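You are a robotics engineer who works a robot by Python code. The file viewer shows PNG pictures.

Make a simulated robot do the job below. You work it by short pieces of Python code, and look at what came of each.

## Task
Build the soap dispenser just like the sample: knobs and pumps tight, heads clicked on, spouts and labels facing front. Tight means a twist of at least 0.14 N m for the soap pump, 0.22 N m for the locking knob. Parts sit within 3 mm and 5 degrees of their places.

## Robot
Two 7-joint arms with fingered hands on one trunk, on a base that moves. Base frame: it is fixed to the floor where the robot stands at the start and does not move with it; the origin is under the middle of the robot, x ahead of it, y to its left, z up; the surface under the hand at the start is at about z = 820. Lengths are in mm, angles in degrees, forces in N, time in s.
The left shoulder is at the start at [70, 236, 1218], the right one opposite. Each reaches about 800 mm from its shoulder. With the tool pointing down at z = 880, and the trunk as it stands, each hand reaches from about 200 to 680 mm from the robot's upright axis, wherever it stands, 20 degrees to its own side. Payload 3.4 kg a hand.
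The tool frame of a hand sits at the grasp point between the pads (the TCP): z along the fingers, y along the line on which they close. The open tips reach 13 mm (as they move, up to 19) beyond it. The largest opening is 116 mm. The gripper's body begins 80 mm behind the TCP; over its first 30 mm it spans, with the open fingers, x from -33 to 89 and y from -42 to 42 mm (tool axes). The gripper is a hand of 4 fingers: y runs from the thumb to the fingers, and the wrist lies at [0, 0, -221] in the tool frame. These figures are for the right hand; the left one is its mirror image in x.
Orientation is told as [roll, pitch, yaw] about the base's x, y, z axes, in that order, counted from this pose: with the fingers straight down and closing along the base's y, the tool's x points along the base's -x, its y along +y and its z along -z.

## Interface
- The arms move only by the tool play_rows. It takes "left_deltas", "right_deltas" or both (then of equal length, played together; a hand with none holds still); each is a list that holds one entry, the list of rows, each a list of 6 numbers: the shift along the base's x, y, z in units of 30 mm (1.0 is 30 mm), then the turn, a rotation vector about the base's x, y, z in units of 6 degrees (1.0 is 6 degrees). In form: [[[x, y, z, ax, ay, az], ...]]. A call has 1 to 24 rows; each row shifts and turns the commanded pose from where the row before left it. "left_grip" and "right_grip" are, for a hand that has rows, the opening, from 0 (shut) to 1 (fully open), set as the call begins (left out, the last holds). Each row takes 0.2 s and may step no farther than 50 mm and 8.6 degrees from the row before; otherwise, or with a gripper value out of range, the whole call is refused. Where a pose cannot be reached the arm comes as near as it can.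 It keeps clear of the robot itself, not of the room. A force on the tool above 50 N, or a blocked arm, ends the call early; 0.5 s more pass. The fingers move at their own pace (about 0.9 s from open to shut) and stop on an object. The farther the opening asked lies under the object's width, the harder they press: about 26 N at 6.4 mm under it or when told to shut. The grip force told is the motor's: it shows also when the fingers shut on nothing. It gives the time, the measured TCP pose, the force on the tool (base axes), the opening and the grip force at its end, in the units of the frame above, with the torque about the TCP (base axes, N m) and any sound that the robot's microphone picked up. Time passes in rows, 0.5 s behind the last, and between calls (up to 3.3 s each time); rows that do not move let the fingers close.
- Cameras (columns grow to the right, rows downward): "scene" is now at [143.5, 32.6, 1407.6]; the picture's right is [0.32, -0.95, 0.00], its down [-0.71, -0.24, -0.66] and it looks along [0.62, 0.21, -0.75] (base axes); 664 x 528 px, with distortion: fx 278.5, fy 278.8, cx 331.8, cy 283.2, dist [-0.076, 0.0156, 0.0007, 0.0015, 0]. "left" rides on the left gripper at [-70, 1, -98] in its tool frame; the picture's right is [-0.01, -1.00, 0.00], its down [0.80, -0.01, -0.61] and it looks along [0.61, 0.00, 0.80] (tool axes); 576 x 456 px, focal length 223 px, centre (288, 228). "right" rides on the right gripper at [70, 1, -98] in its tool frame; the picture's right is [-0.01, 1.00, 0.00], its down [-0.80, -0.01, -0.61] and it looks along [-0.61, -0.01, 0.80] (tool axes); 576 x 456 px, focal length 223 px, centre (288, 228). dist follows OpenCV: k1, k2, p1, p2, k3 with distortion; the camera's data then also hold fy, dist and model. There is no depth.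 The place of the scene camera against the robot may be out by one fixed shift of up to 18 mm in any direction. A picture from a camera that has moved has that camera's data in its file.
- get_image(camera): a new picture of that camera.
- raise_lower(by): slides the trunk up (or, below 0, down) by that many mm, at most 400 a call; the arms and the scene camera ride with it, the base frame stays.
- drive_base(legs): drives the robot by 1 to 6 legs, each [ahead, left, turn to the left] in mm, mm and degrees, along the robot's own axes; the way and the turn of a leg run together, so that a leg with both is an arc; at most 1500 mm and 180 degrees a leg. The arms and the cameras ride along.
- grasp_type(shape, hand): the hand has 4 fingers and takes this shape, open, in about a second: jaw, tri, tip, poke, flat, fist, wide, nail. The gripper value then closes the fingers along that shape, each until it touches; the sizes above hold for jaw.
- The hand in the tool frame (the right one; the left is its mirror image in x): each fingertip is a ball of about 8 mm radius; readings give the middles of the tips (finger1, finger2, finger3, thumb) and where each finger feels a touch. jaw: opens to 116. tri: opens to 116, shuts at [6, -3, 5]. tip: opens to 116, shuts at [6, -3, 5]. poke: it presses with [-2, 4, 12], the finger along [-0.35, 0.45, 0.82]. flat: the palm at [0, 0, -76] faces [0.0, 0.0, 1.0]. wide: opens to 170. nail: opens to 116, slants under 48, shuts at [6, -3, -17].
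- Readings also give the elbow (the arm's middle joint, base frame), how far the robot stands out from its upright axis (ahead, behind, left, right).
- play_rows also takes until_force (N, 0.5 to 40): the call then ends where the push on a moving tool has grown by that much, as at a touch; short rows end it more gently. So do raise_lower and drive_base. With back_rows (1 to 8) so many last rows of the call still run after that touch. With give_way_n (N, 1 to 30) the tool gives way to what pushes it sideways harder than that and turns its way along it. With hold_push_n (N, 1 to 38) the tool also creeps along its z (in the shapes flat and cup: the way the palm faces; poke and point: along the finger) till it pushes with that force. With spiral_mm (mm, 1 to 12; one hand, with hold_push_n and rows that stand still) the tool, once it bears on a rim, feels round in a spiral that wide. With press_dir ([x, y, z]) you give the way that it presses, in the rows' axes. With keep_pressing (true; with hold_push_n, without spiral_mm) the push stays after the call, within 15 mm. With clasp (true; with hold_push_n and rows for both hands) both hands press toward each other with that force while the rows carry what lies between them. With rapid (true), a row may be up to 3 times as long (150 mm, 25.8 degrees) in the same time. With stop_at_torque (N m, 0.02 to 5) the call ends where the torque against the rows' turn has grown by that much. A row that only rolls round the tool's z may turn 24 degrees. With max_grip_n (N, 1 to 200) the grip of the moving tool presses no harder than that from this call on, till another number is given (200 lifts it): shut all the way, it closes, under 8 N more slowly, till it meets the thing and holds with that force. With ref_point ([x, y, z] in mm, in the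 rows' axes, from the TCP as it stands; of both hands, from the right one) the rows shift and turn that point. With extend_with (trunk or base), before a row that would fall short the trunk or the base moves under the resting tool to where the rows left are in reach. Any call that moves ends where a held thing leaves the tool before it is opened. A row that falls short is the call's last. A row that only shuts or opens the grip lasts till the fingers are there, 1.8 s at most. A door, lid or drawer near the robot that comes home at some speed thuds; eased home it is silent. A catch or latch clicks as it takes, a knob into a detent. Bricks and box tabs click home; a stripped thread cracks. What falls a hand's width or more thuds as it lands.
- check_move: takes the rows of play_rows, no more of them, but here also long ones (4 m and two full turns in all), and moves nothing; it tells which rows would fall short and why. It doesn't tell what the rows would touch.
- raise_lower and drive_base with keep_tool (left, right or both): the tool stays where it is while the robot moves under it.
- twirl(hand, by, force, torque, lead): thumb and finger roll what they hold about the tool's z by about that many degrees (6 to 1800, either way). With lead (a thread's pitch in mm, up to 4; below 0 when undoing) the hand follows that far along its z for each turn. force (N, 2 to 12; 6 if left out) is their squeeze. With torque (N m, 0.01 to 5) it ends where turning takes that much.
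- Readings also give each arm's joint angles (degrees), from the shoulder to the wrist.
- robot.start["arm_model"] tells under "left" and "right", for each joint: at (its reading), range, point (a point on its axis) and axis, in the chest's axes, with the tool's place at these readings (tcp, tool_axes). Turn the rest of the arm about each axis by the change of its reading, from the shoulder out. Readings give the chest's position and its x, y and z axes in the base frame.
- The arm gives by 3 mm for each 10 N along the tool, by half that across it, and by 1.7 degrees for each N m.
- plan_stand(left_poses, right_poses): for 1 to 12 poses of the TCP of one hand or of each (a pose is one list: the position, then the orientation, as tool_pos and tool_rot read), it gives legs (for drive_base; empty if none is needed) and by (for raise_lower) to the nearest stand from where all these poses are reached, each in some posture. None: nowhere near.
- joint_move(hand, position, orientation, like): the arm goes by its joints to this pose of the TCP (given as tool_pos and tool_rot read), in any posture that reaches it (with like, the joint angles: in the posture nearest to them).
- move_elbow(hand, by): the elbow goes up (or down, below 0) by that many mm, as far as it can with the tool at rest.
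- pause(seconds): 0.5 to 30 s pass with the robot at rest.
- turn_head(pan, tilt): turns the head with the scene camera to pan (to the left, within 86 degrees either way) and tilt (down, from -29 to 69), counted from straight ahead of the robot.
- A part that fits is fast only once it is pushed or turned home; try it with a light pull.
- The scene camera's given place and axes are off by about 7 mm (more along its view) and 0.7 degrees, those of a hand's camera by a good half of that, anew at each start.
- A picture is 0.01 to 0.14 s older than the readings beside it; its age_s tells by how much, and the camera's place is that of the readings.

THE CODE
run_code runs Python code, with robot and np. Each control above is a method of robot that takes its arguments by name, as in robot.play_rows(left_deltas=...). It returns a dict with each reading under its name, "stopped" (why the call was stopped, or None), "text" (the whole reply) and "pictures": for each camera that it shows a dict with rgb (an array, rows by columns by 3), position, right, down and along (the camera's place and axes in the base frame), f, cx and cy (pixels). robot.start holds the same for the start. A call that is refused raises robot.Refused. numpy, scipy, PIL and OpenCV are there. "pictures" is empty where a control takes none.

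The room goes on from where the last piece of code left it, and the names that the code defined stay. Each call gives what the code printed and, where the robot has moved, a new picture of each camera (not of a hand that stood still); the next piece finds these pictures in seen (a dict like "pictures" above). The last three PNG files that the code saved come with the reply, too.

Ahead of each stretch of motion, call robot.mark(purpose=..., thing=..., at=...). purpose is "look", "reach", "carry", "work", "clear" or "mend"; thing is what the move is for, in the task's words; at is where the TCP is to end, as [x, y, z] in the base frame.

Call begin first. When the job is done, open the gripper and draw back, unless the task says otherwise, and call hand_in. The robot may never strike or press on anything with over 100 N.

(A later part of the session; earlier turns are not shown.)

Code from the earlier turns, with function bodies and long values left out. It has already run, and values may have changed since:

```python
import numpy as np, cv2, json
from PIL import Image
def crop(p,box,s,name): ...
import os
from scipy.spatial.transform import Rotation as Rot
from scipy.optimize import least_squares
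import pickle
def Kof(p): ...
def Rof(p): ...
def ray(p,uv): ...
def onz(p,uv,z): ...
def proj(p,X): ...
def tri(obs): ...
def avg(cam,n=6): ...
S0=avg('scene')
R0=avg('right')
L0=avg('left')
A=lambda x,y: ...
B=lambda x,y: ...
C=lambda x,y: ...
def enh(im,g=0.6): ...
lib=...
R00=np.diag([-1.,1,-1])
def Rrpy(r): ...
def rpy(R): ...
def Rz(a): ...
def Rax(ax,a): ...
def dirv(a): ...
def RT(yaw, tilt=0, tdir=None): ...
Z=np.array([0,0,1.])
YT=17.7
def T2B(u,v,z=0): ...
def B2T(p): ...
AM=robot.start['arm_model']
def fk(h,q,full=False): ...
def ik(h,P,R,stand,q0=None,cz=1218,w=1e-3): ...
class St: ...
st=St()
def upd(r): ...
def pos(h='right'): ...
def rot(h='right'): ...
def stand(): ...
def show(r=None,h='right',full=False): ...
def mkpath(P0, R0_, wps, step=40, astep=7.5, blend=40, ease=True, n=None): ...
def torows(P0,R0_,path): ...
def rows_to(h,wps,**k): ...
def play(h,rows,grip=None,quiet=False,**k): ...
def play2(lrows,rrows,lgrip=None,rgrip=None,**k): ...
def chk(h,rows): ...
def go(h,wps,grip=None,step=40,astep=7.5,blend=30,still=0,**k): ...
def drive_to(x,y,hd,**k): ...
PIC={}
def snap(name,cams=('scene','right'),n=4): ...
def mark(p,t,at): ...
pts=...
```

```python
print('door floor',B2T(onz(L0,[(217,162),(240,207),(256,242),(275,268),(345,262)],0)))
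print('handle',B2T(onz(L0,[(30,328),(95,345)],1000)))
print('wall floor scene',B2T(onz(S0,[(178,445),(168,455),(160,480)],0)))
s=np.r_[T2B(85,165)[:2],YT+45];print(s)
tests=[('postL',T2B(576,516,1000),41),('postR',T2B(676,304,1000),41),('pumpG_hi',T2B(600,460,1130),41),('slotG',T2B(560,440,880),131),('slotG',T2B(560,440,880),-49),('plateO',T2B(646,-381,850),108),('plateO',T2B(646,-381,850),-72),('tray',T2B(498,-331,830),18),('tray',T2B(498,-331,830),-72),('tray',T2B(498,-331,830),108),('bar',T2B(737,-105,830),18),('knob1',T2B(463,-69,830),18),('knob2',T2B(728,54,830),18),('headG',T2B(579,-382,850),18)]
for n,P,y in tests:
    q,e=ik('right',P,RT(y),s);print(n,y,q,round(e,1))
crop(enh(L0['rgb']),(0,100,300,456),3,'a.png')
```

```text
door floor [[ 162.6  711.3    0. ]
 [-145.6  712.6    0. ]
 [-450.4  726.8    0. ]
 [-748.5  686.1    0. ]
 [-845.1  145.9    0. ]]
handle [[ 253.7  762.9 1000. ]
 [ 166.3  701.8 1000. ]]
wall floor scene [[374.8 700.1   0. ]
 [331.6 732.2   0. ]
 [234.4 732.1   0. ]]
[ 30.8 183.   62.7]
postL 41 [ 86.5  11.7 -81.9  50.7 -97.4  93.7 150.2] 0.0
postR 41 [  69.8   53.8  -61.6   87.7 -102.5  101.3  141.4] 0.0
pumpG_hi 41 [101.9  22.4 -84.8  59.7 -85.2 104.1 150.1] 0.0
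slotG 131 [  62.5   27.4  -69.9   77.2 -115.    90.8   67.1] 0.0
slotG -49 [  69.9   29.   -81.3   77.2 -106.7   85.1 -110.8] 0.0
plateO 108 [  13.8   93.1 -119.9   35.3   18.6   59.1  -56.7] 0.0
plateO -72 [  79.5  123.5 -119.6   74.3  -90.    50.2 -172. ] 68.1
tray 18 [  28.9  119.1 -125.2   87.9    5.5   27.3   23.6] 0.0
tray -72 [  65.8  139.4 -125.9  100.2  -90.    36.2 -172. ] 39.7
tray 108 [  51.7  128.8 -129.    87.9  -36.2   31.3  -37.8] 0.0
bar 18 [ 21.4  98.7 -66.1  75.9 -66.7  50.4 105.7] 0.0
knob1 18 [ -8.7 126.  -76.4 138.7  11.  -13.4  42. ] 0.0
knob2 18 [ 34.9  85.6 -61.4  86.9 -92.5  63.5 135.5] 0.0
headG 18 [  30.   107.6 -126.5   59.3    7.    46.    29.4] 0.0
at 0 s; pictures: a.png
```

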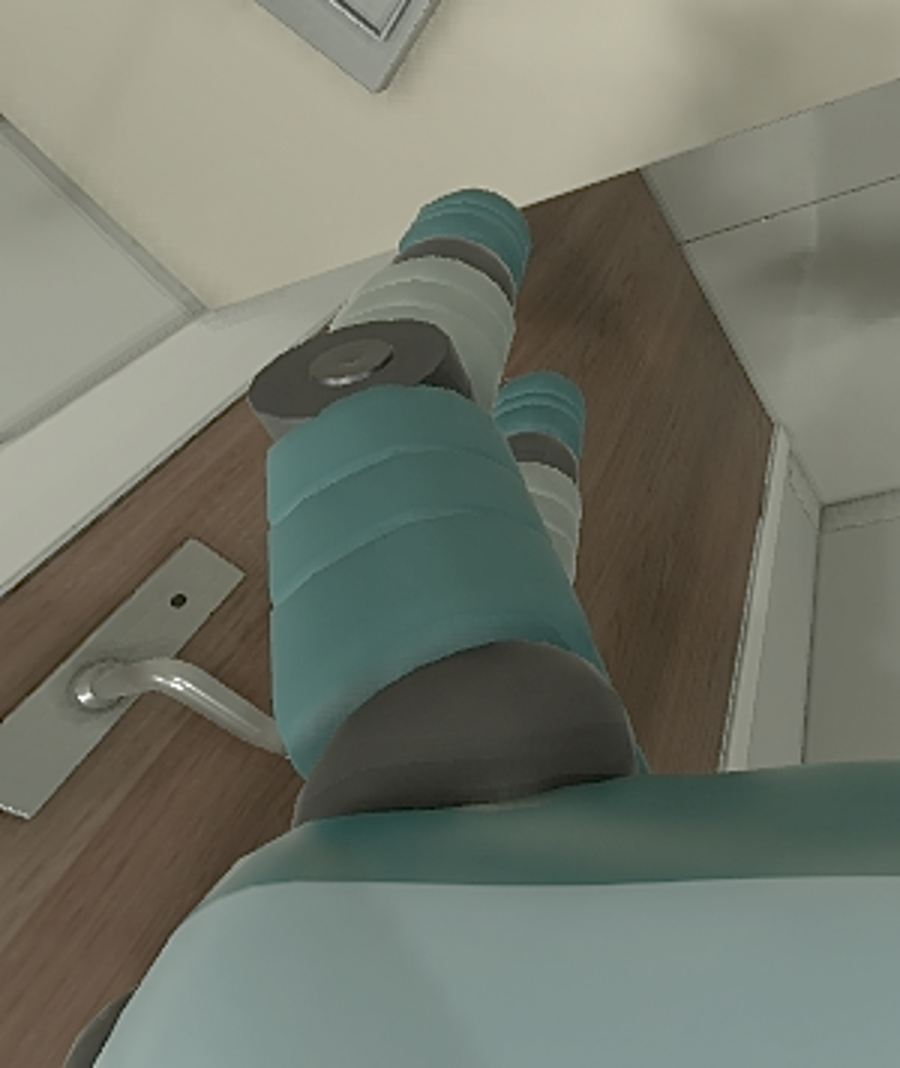

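```python
lr=rows_to('left',[((420,-20,1120),RT(-60,75))],step=35,astep=6.5)
rr=rows_to('right',[((400,-330,1180),RT(-15)),((90,-540,1120),RT(-45))],blend=120)
print(len(lr),len(rr))
chk('left',lr);chk('right',rr)
```

```text
16 18
CHK left hand would fall short: row 7, 8, 9, 10, 11, 12, 13, 14 (row 7: joint 4 at its end (1 is at the shoulder); short by 13.0 mm and 3.0 degrees; another posture of the arm reaches the last pose; with extend_with the robot looks for a place from which the rows are in reach)
left fingertips at the last pose, as now bent (base frame): [[481.0, 3.0, 1138.0], [476.0, 12.0, 1101.0], [362.0, -54.0, 1102.0], [367.0, -63.0, 1138.0]]
CHK right hand would fall short: row 10, 11, 12, 13, 14, 15, 16, 17, 18 (row 10: joint 1, 6 at its end (1 is at the shoulder); short by 8.0 mm and 1.0 degrees; another posture of the arm reaches the last pose; with extend_with the robot looks for a place from which the rows are in reach)
right fingertips at the last pose, as now bent (base frame): [[122.0, -481.0, 1116.0], [149.0, -507.0, 1116.0], [56.0, -601.0, 1116.0], [29.0, -574.0, 1116.0]]
at 0 s; pictures: scene
```

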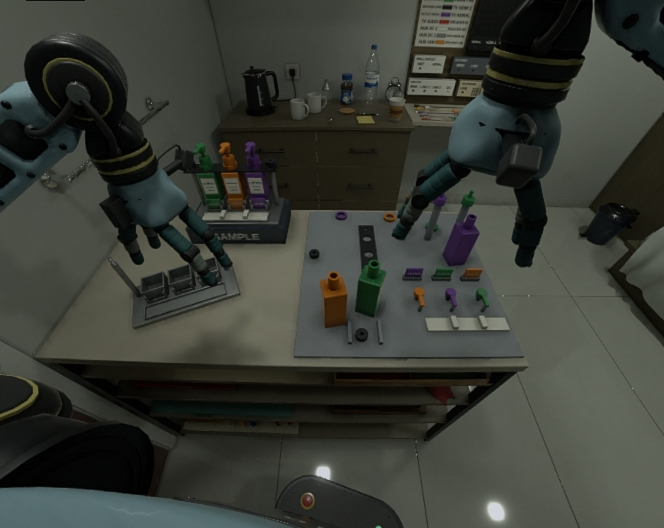

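```python
def chkw(h,wps,P0=None,R0_=None):
    rows=torows(pos(h),rot(h),[(np.array(p,float),R) for p,R in wps]); r=robot.check_move(**{h+'_deltas':[rows]}); print('CHK',r['text'].split('\n')[0][:330]); return r
def rf(u,v,z,s=(85,165,45)):
    return Rz(-s[2])@np.array([u-s[0],v-s[1],z])
r=chkw('right',[((430,-200,1040),RT(-15)),((350,-450,1000),RT(-30)),((90,-600,1000),RT(-45)),(rf(498,-331,950),RT(-45)),(rf(498,-331,835),RT(-45)),(rf(498,-331,1030),RT(-45)),(rf(620,0,1030),RT(-35)),(rf(555,368,1030),RT(-22)),(rf(555,368,840),RT(-22)),(rf(555,368,1030),RT(-22)),(rf(650,0,1030),RT(10)),(rf(646,-300,1030),RT(45)),(rf(646,-300,850),RT(45))])
print({k:v for k,v in r.items() if k not in('pictures','text')})
print(r['text'])
chkw('left',[((440,250,1120),RT(-10,20)),((480,100,1120),RT(-35,50)),((430,-20,1120),RT(-60,75))])
chkw('left',[((440,250,1100),RT(-10,20)),((500,100,1100),RT(-35,50)),((480,-20,1100),RT(-60,70)),((440,-30,977),RT(-60,70))]);
```

```text
CHK right hand would fall short: row 4, 5, 6, 7 (row 4: joint 2 at its end (1 is at the shoulder); short by 162.0 mm and 0.0 degrees; another posture of the arm reaches the last pose; with extend_with the robot looks for a place from which the rows are in reach)
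{'stopped': None, 'right hand would fall short': 'row 4, 5, 6, 7 (row 4: joint 2 at its end (1 is at the shoulder); short by 162.0 mm and 0.0 degrees; another posture of the arm reaches the last pose; with extend_with the robot looks for a place from which the rows are in reach)', 'right fingertips at the last pose, as now bent (base frame)': [[7.0, -693.0, 846.0], [34.0, -666.0, 846.0], [127.0, -760.0, 846.0], [100.0, -787.0, 846.0]]}
right hand would fall short: row 4, 5, 6, 7 (row 4: joint 2 at its end (1 is at the shoulder); short by 162.0 mm and 0.0 degrees; another posture of the arm reaches the last pose; with extend_with the robot looks for a place from which the rows are in reach)
right fingertips at the last pose, as now bent (base frame): [[7.0, -693.0, 846.0], [34.0, -666.0, 846.0], [127.0, -760.0, 846.0], [100.0, -787.0, 846.0]]
CHK every row is in reach
CHK every row is in reach
at 0 s; pictures: scene
```

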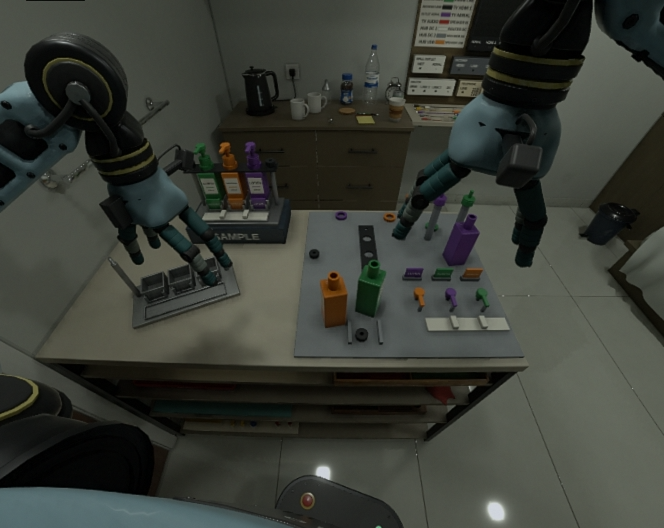

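```python
lr=rows_to('left',[((450,250,1105),RT(-10,20)),((490,110,1100),RT(-32,50)),((430,10,1100),RT(-55,72))],step=32,astep=6.5,blend=60)
rr=rows_to('right',[((430,-220,1080),RT(-15)),((205,-455,1050),RT(-40))],blend=100,step=36)
print(len(lr),len(rr))
a=chk('left',lr);b=chk('right',rr)
c=chkw('right',[((430,-220,1080),RT(-15)),((205,-455,1050),RT(-40)),(rf(498,-331,830,(70,-70,40)),RT(-40))])
if all('every row' in x['text'] for x in (a,b,c)):
    mark('reach','drip tray',T2B(520,-290,1050))
    play2(lr,rr)
    print(st.r['left_elbow'],st.r['right_elbow'],st.r['stands out'],st.r['chest position'])
```

```text
16 17
CHK every row is in reach
left fingertips at the last pose, as now bent (base frame): [[489.0, 38.0, 1118.0], [483.0, 48.0, 1082.0], [375.0, -28.0, 1082.0], [381.0, -37.0, 1118.0]]
CHK every row is in reach
right fingertips at the last pose, as now bent (base frame): [[232.0, -393.0, 1046.0], [261.0, -417.0, 1046.0], [176.0, -519.0, 1046.0], [147.0, -494.0, 1046.0]]
CHK every row is in reach
L t 4.5 stop: None pos=[430.0, 9.5, 1103.1] rot=[0.6, -71.9, -55.5] force=[-0.2, 0.5, 0.3] torque=[-0.01, -0.01, -0.02] gap=115.9 force=0.1 joint angles=[34.7, 55.7, -46.2, 141.0, -136.3, 38.5, -66.4]
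    | left joints allow a turn about the tool's z of: [150.0, -230.0]
    | right joints allow a turn about the tool's z of: [40.0, -300.0]
R t 4.5 stop: None pos=[206.3, -457.4, 1051.4] rot=[0.3, 0.0, -40.2] force=[0.3, 0.3, 0.2] torque=[0.01, -0.02, 0.0] gap=115.9 force=0.0 joint angles=[91.3, 132.9, -78.9, 137.6, -81.4, 98.5, 135.3]
    | left joints allow a turn about the tool's z of: [150.0, -230.0]
    | right joints allow a turn about the tool's z of: [40.0, -300.0]
[182.1, 452.0, 1089.3] [-96.5, -454.4, 1222.2] [502.0, 263.0, 521.0, 531.0] [1.2, -0.7, 1219.5]
at 5 s; pictures: scene, right, left
```

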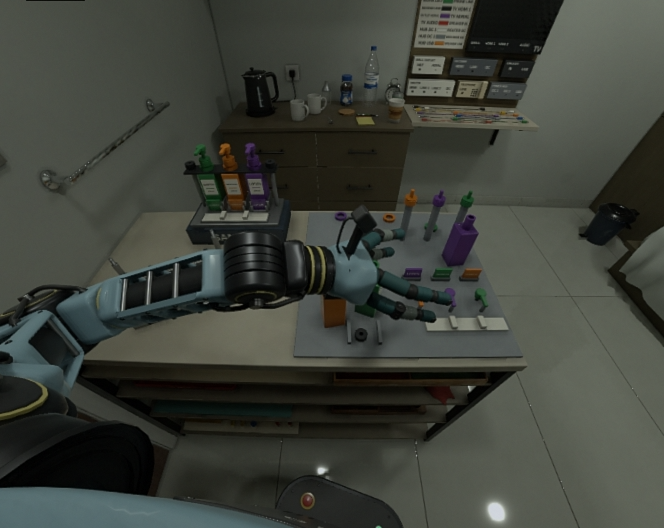

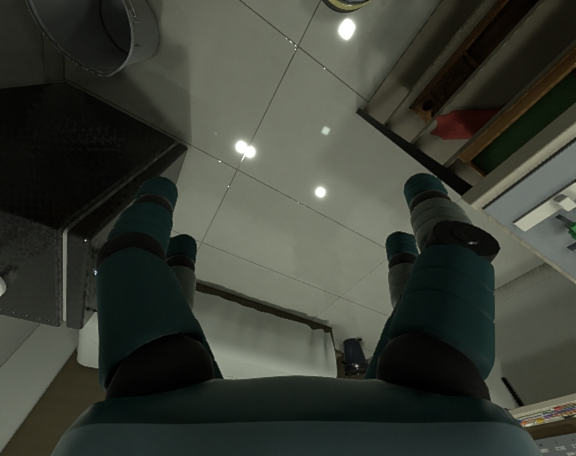

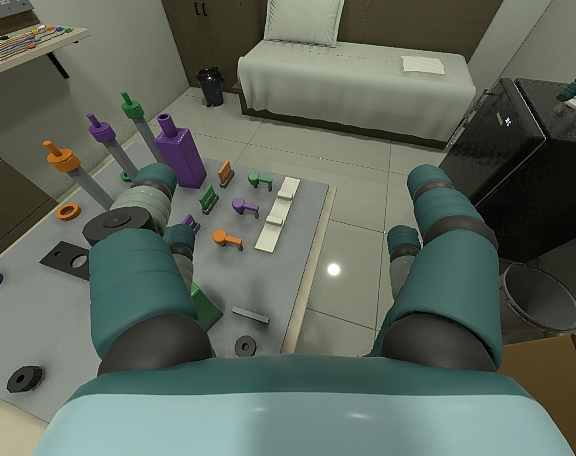

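```python
snap('1',('scene','right','left'))
p=PIC['1_r'];l=PIC['1_l']
print('foot',B2T(onz(p,[(357,112),(366,108)],0)),'shelf',B2T(onz(p,[(366,108),(440,0)],100)))
print('fridge',B2T(onz(p,[(187,146),(65,82)],0)),'bucket',B2T(onz(p,[(158,30),(150,55)],0)))
print('base',onz(p,[(345,12),(325,2)],100))
crop(enh(p['rgb']),(0,0,576,300),2,'a.png')
crop(enh(l['rgb']),(20,70,340,380),4,'b.png')
```

```text
foot [[ 402.1 -436.2    0. ]
 [ 426.  -402.     0. ]] shelf [[ 390.7 -405.2  100. ]
 [ 374.4  -38.7  100. ]]
fridge [[ -222.3 -1002.1     0. ]
 [ -746.4 -1007.7     0. ]] bucket [[-445.4 -624.7    0. ]
 [-455.8 -720.4    0. ]]
base [[ 187.5 -178.8  100. ]
 [ 123.4 -216.6  100. ]]
at 5 s; pictures: a.png, b.png
```

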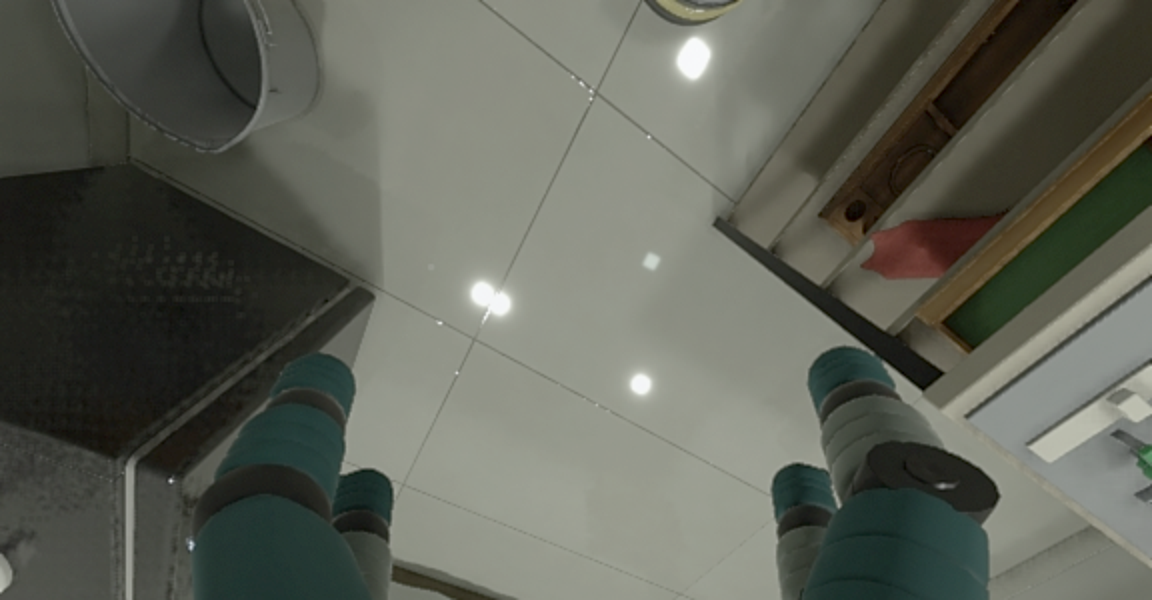

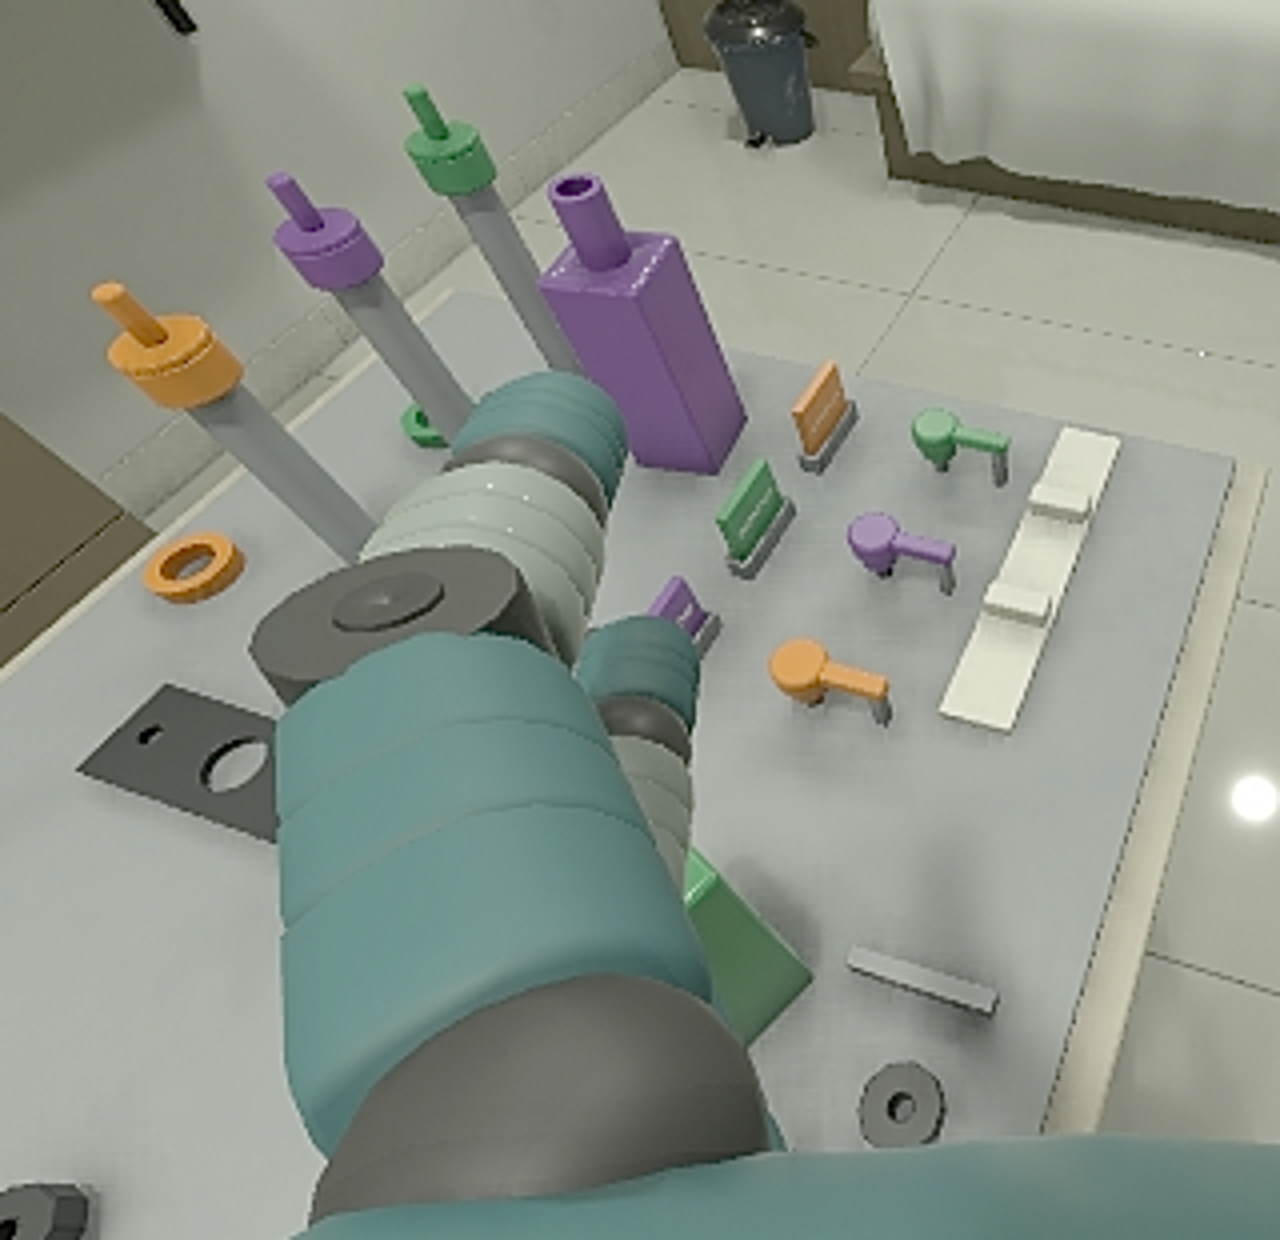

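```python
mark('reach','drip tray',T2B(520,-290,1050))
def stand_T(u,v,h,**k):
    p=T2B(u,v); return drive_to(p[0],p[1],YT+h,**k)
r=stand_T(75,-70,40); show(r,'right');show(r,'left')
r=upd(robot.turn_head(pan=-38,tilt=50))
print(st.r['left_elbow'],st.r['right_elbow'],st.r['stands out'],st.r['chest position'])
snap('2',('scene','right','left'))
crop(enh(PIC['2_r']['rgb'][::-1,::-1]),(130,100,450,456),3.5,'a.png')
crop(enh(PIC['2_l']['rgb']),(0,0,576,300),2.5,'b.png')
```

```text
drive None [ 90.8 -48.2  55.9] T [ 71.8 -73.5]
R t 7.5 stop: None pos=[584.1, -133.3, 1052.0] rot=[0.4, 0.0, 15.8] force=[-0.1, 0.0, -0.3] torque=[0.03, 0.01, 0.0] gap=115.9 force=0.0 joint angles=[91.3, 133.0, -78.8, 137.7, -81.3, 98.6, 135.4]
L t 7.5 stop: None pos=[322.9, 312.7, 1103.4] rot=[0.6, -71.9, 0.3] force=[-0.3, 0.4, -0.4] torque=[0.06, -0.04, -0.02] gap=115.9 force=0.1 joint angles=[34.5, 55.7, -46.1, 141.1, -136.5, 38.5, -66.3]
[-176.8, 355.7, 1089.5] [414.0, -383.4, 1222.4] [502.0, 263.0, 522.0, 531.0] [93.2, -48.0, 1219.7]
at 9 s; pictures: scene, right, left, a.png, b.png
```

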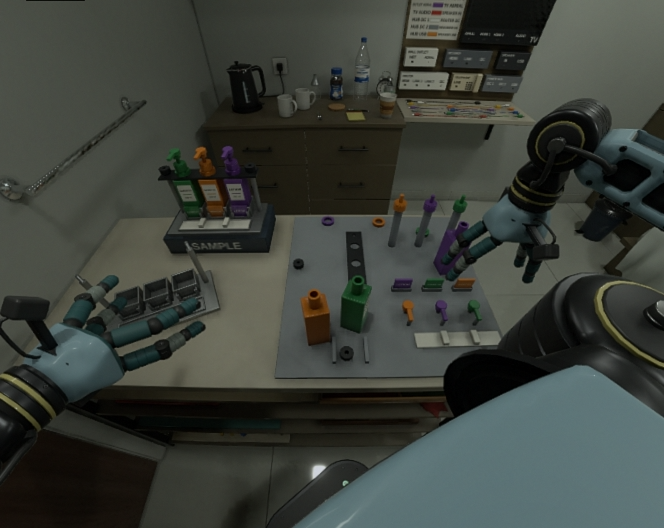

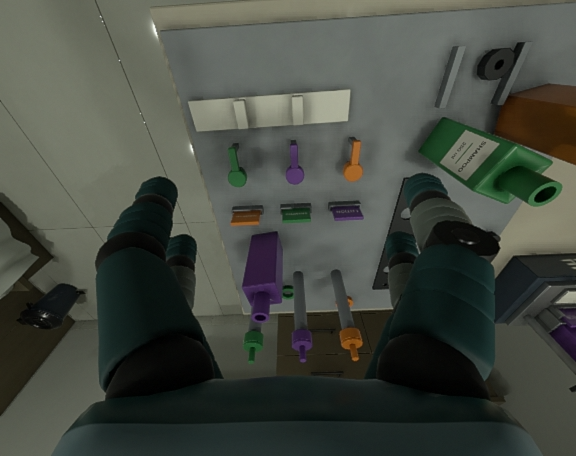

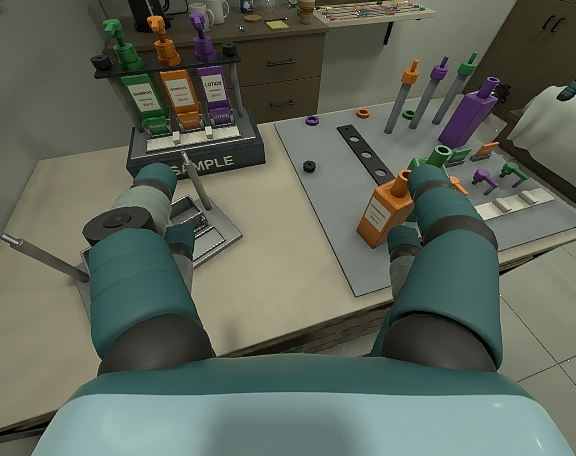

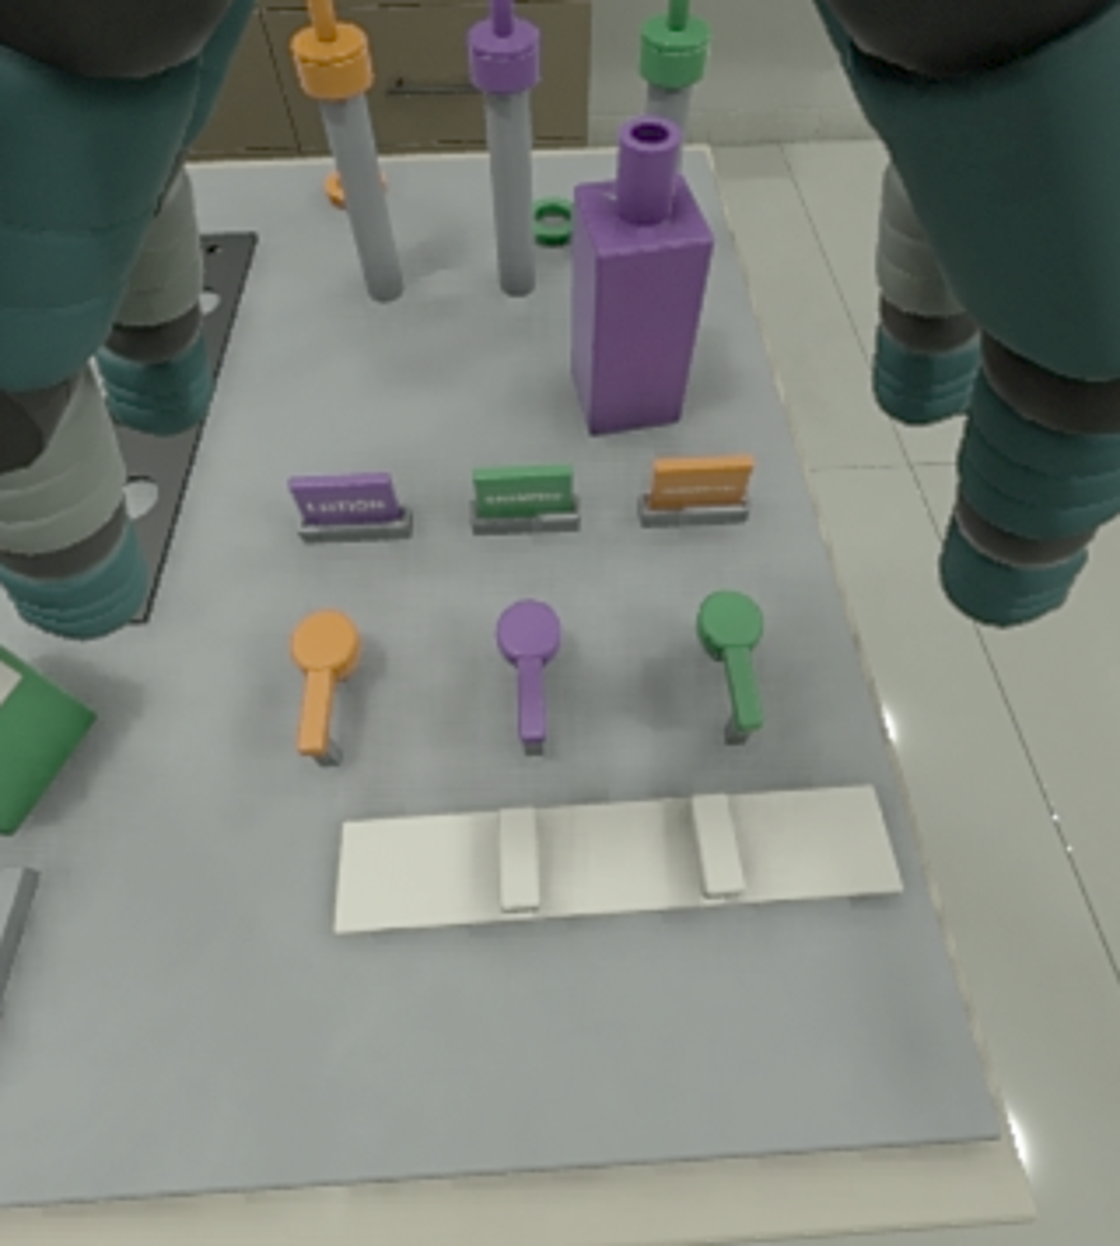

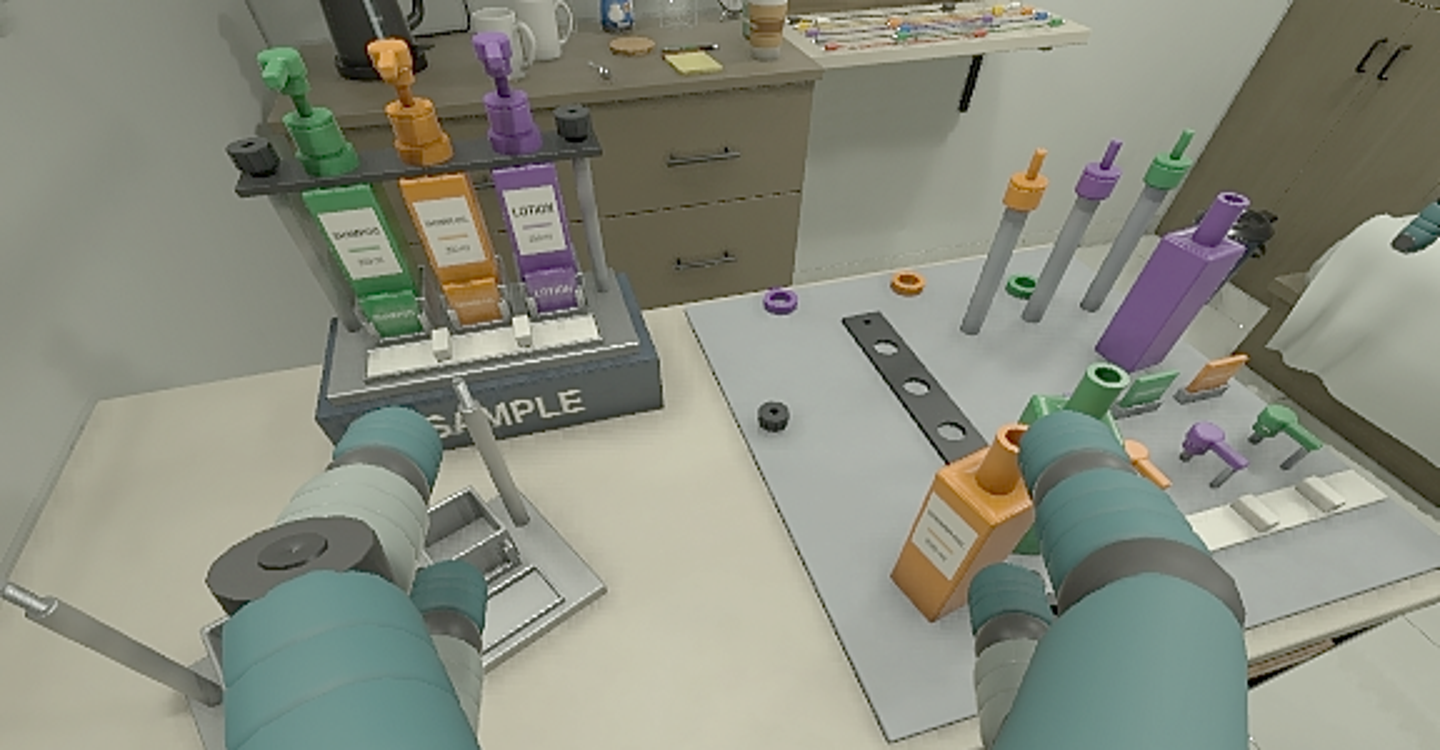

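```python
np.set_printoptions(precision=2)
for k,p in PIC.items():
    if p['cam']=='scene': continue
    h=p['cam'];s=p['state'];R=Rrpy(s[h+'_tool_rot']);print(k,R.T@(p['position']-np.array(s[h+'_tool_pos'])),np.degrees(Rot.from_matrix(R.T@Rof(p)).as_rotvec()))
from PIL import ImageDraw
def tiles(items,name,half=12,s=10,cols=5,g=0.65):
    # items: (pickey,(x,y),label); each tile is centred on (x,y) with cross ticks
    W=2*half*s; rows=int(np.ceil(len(items)/cols)); out=Image.new('RGB',(cols*(W+4),rows*(W+4)))
    for i,(k,(x,y),lab) in enumerate(items):
        im=enh(PIC[k]['rgb'],g); M=np.array([[1/s,0,x-half+.5/s],[0,1/s,y-half+.5/s]])
        t=Image.fromarray(cv2.warpAffine(im,M,(W,W),flags=cv2.INTER_CUBIC|cv2.WARP_INVERSE_MAP)); d=ImageDraw.Draw(t);c=W/2-.5
        for a,b in((-9,-3),(3,9)): d.line([c+a,c,c+b,c],fill=(255,0,0)); d.line([c,c+a,c,c+b],fill=(255,0,0))
        d.text((2,2),f'{k} {lab}',fill=(255,255,0)); out.paste(t,((i%cols)*(W+4),(i//cols)*(W+4)))
    out.save(name)
def zoom(k,box,s,name,g=0.65,pts=None,lines=None,flip=False):
    # grid-labelled zoom; labels are source pixel coordinates
    p=PIC[k] if isinstance(k,str) else k
    x0,y0,x1,y1=box;W=int((x1-x0)*s);H=int((y1-y0)*s)
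    M=np.array([[1/s,0,x0],[0,1/s,y0]])
    t=Image.fromarray(cv2.warpAffine(enh(p['rgb'],g),M,(W,H),flags=cv2.INTER_CUBIC|cv2.WARP_INVERSE_MAP));d=ImageDraw.Draw(t)
    f=lambda X:(np.array(proj(cal(p),X)).reshape(-1,2)-[x0,y0])*s
    if lines is not None:
        for i,L in enumerate(lines):
            col=(255,0,0)
            if isinstance(L,tuple): L,col=L
            d.line([tuple(a) for a in f(L)],fill=col)
    if pts is not None:
        for a in f(pts): d.line([a[0]-4,a[1],a[0]+4,a[1]],fill=(255,255,0)); d.line([a[0],a[1]-4,a[0],a[1]+4],fill=(255,255,0))
    if name: t.save(name)
    return t
cal=lambda p:p
zoom('2_r',(170,0,576,240),4,'a.png')
zoom('2_l',(260,30,576,310),5,'b.png')
zoom('2_s',(260,185,510,385),6,'c.png')
```

```text
0_r [ 70.37   1.2  -98.38] [-29.27 -29.44  87.06]
0_l [-72.23   0.   -98.23] [-29.06  29.44 -87.  ]
1_r [ 70.87   0.71 -96.6 ] [-29.12 -29.3   86.92]
1_l [-70.27   1.15 -96.91] [-29.13  29.49 -86.9 ]
2_r [ 69.66   0.08 -97.28] [-29.03 -29.55  87.03]
2_l [-69.94  -0.23 -96.31] [-29.21  29.41 -87.01]
at 9 s; pictures: a.png, b.png, c.png
```

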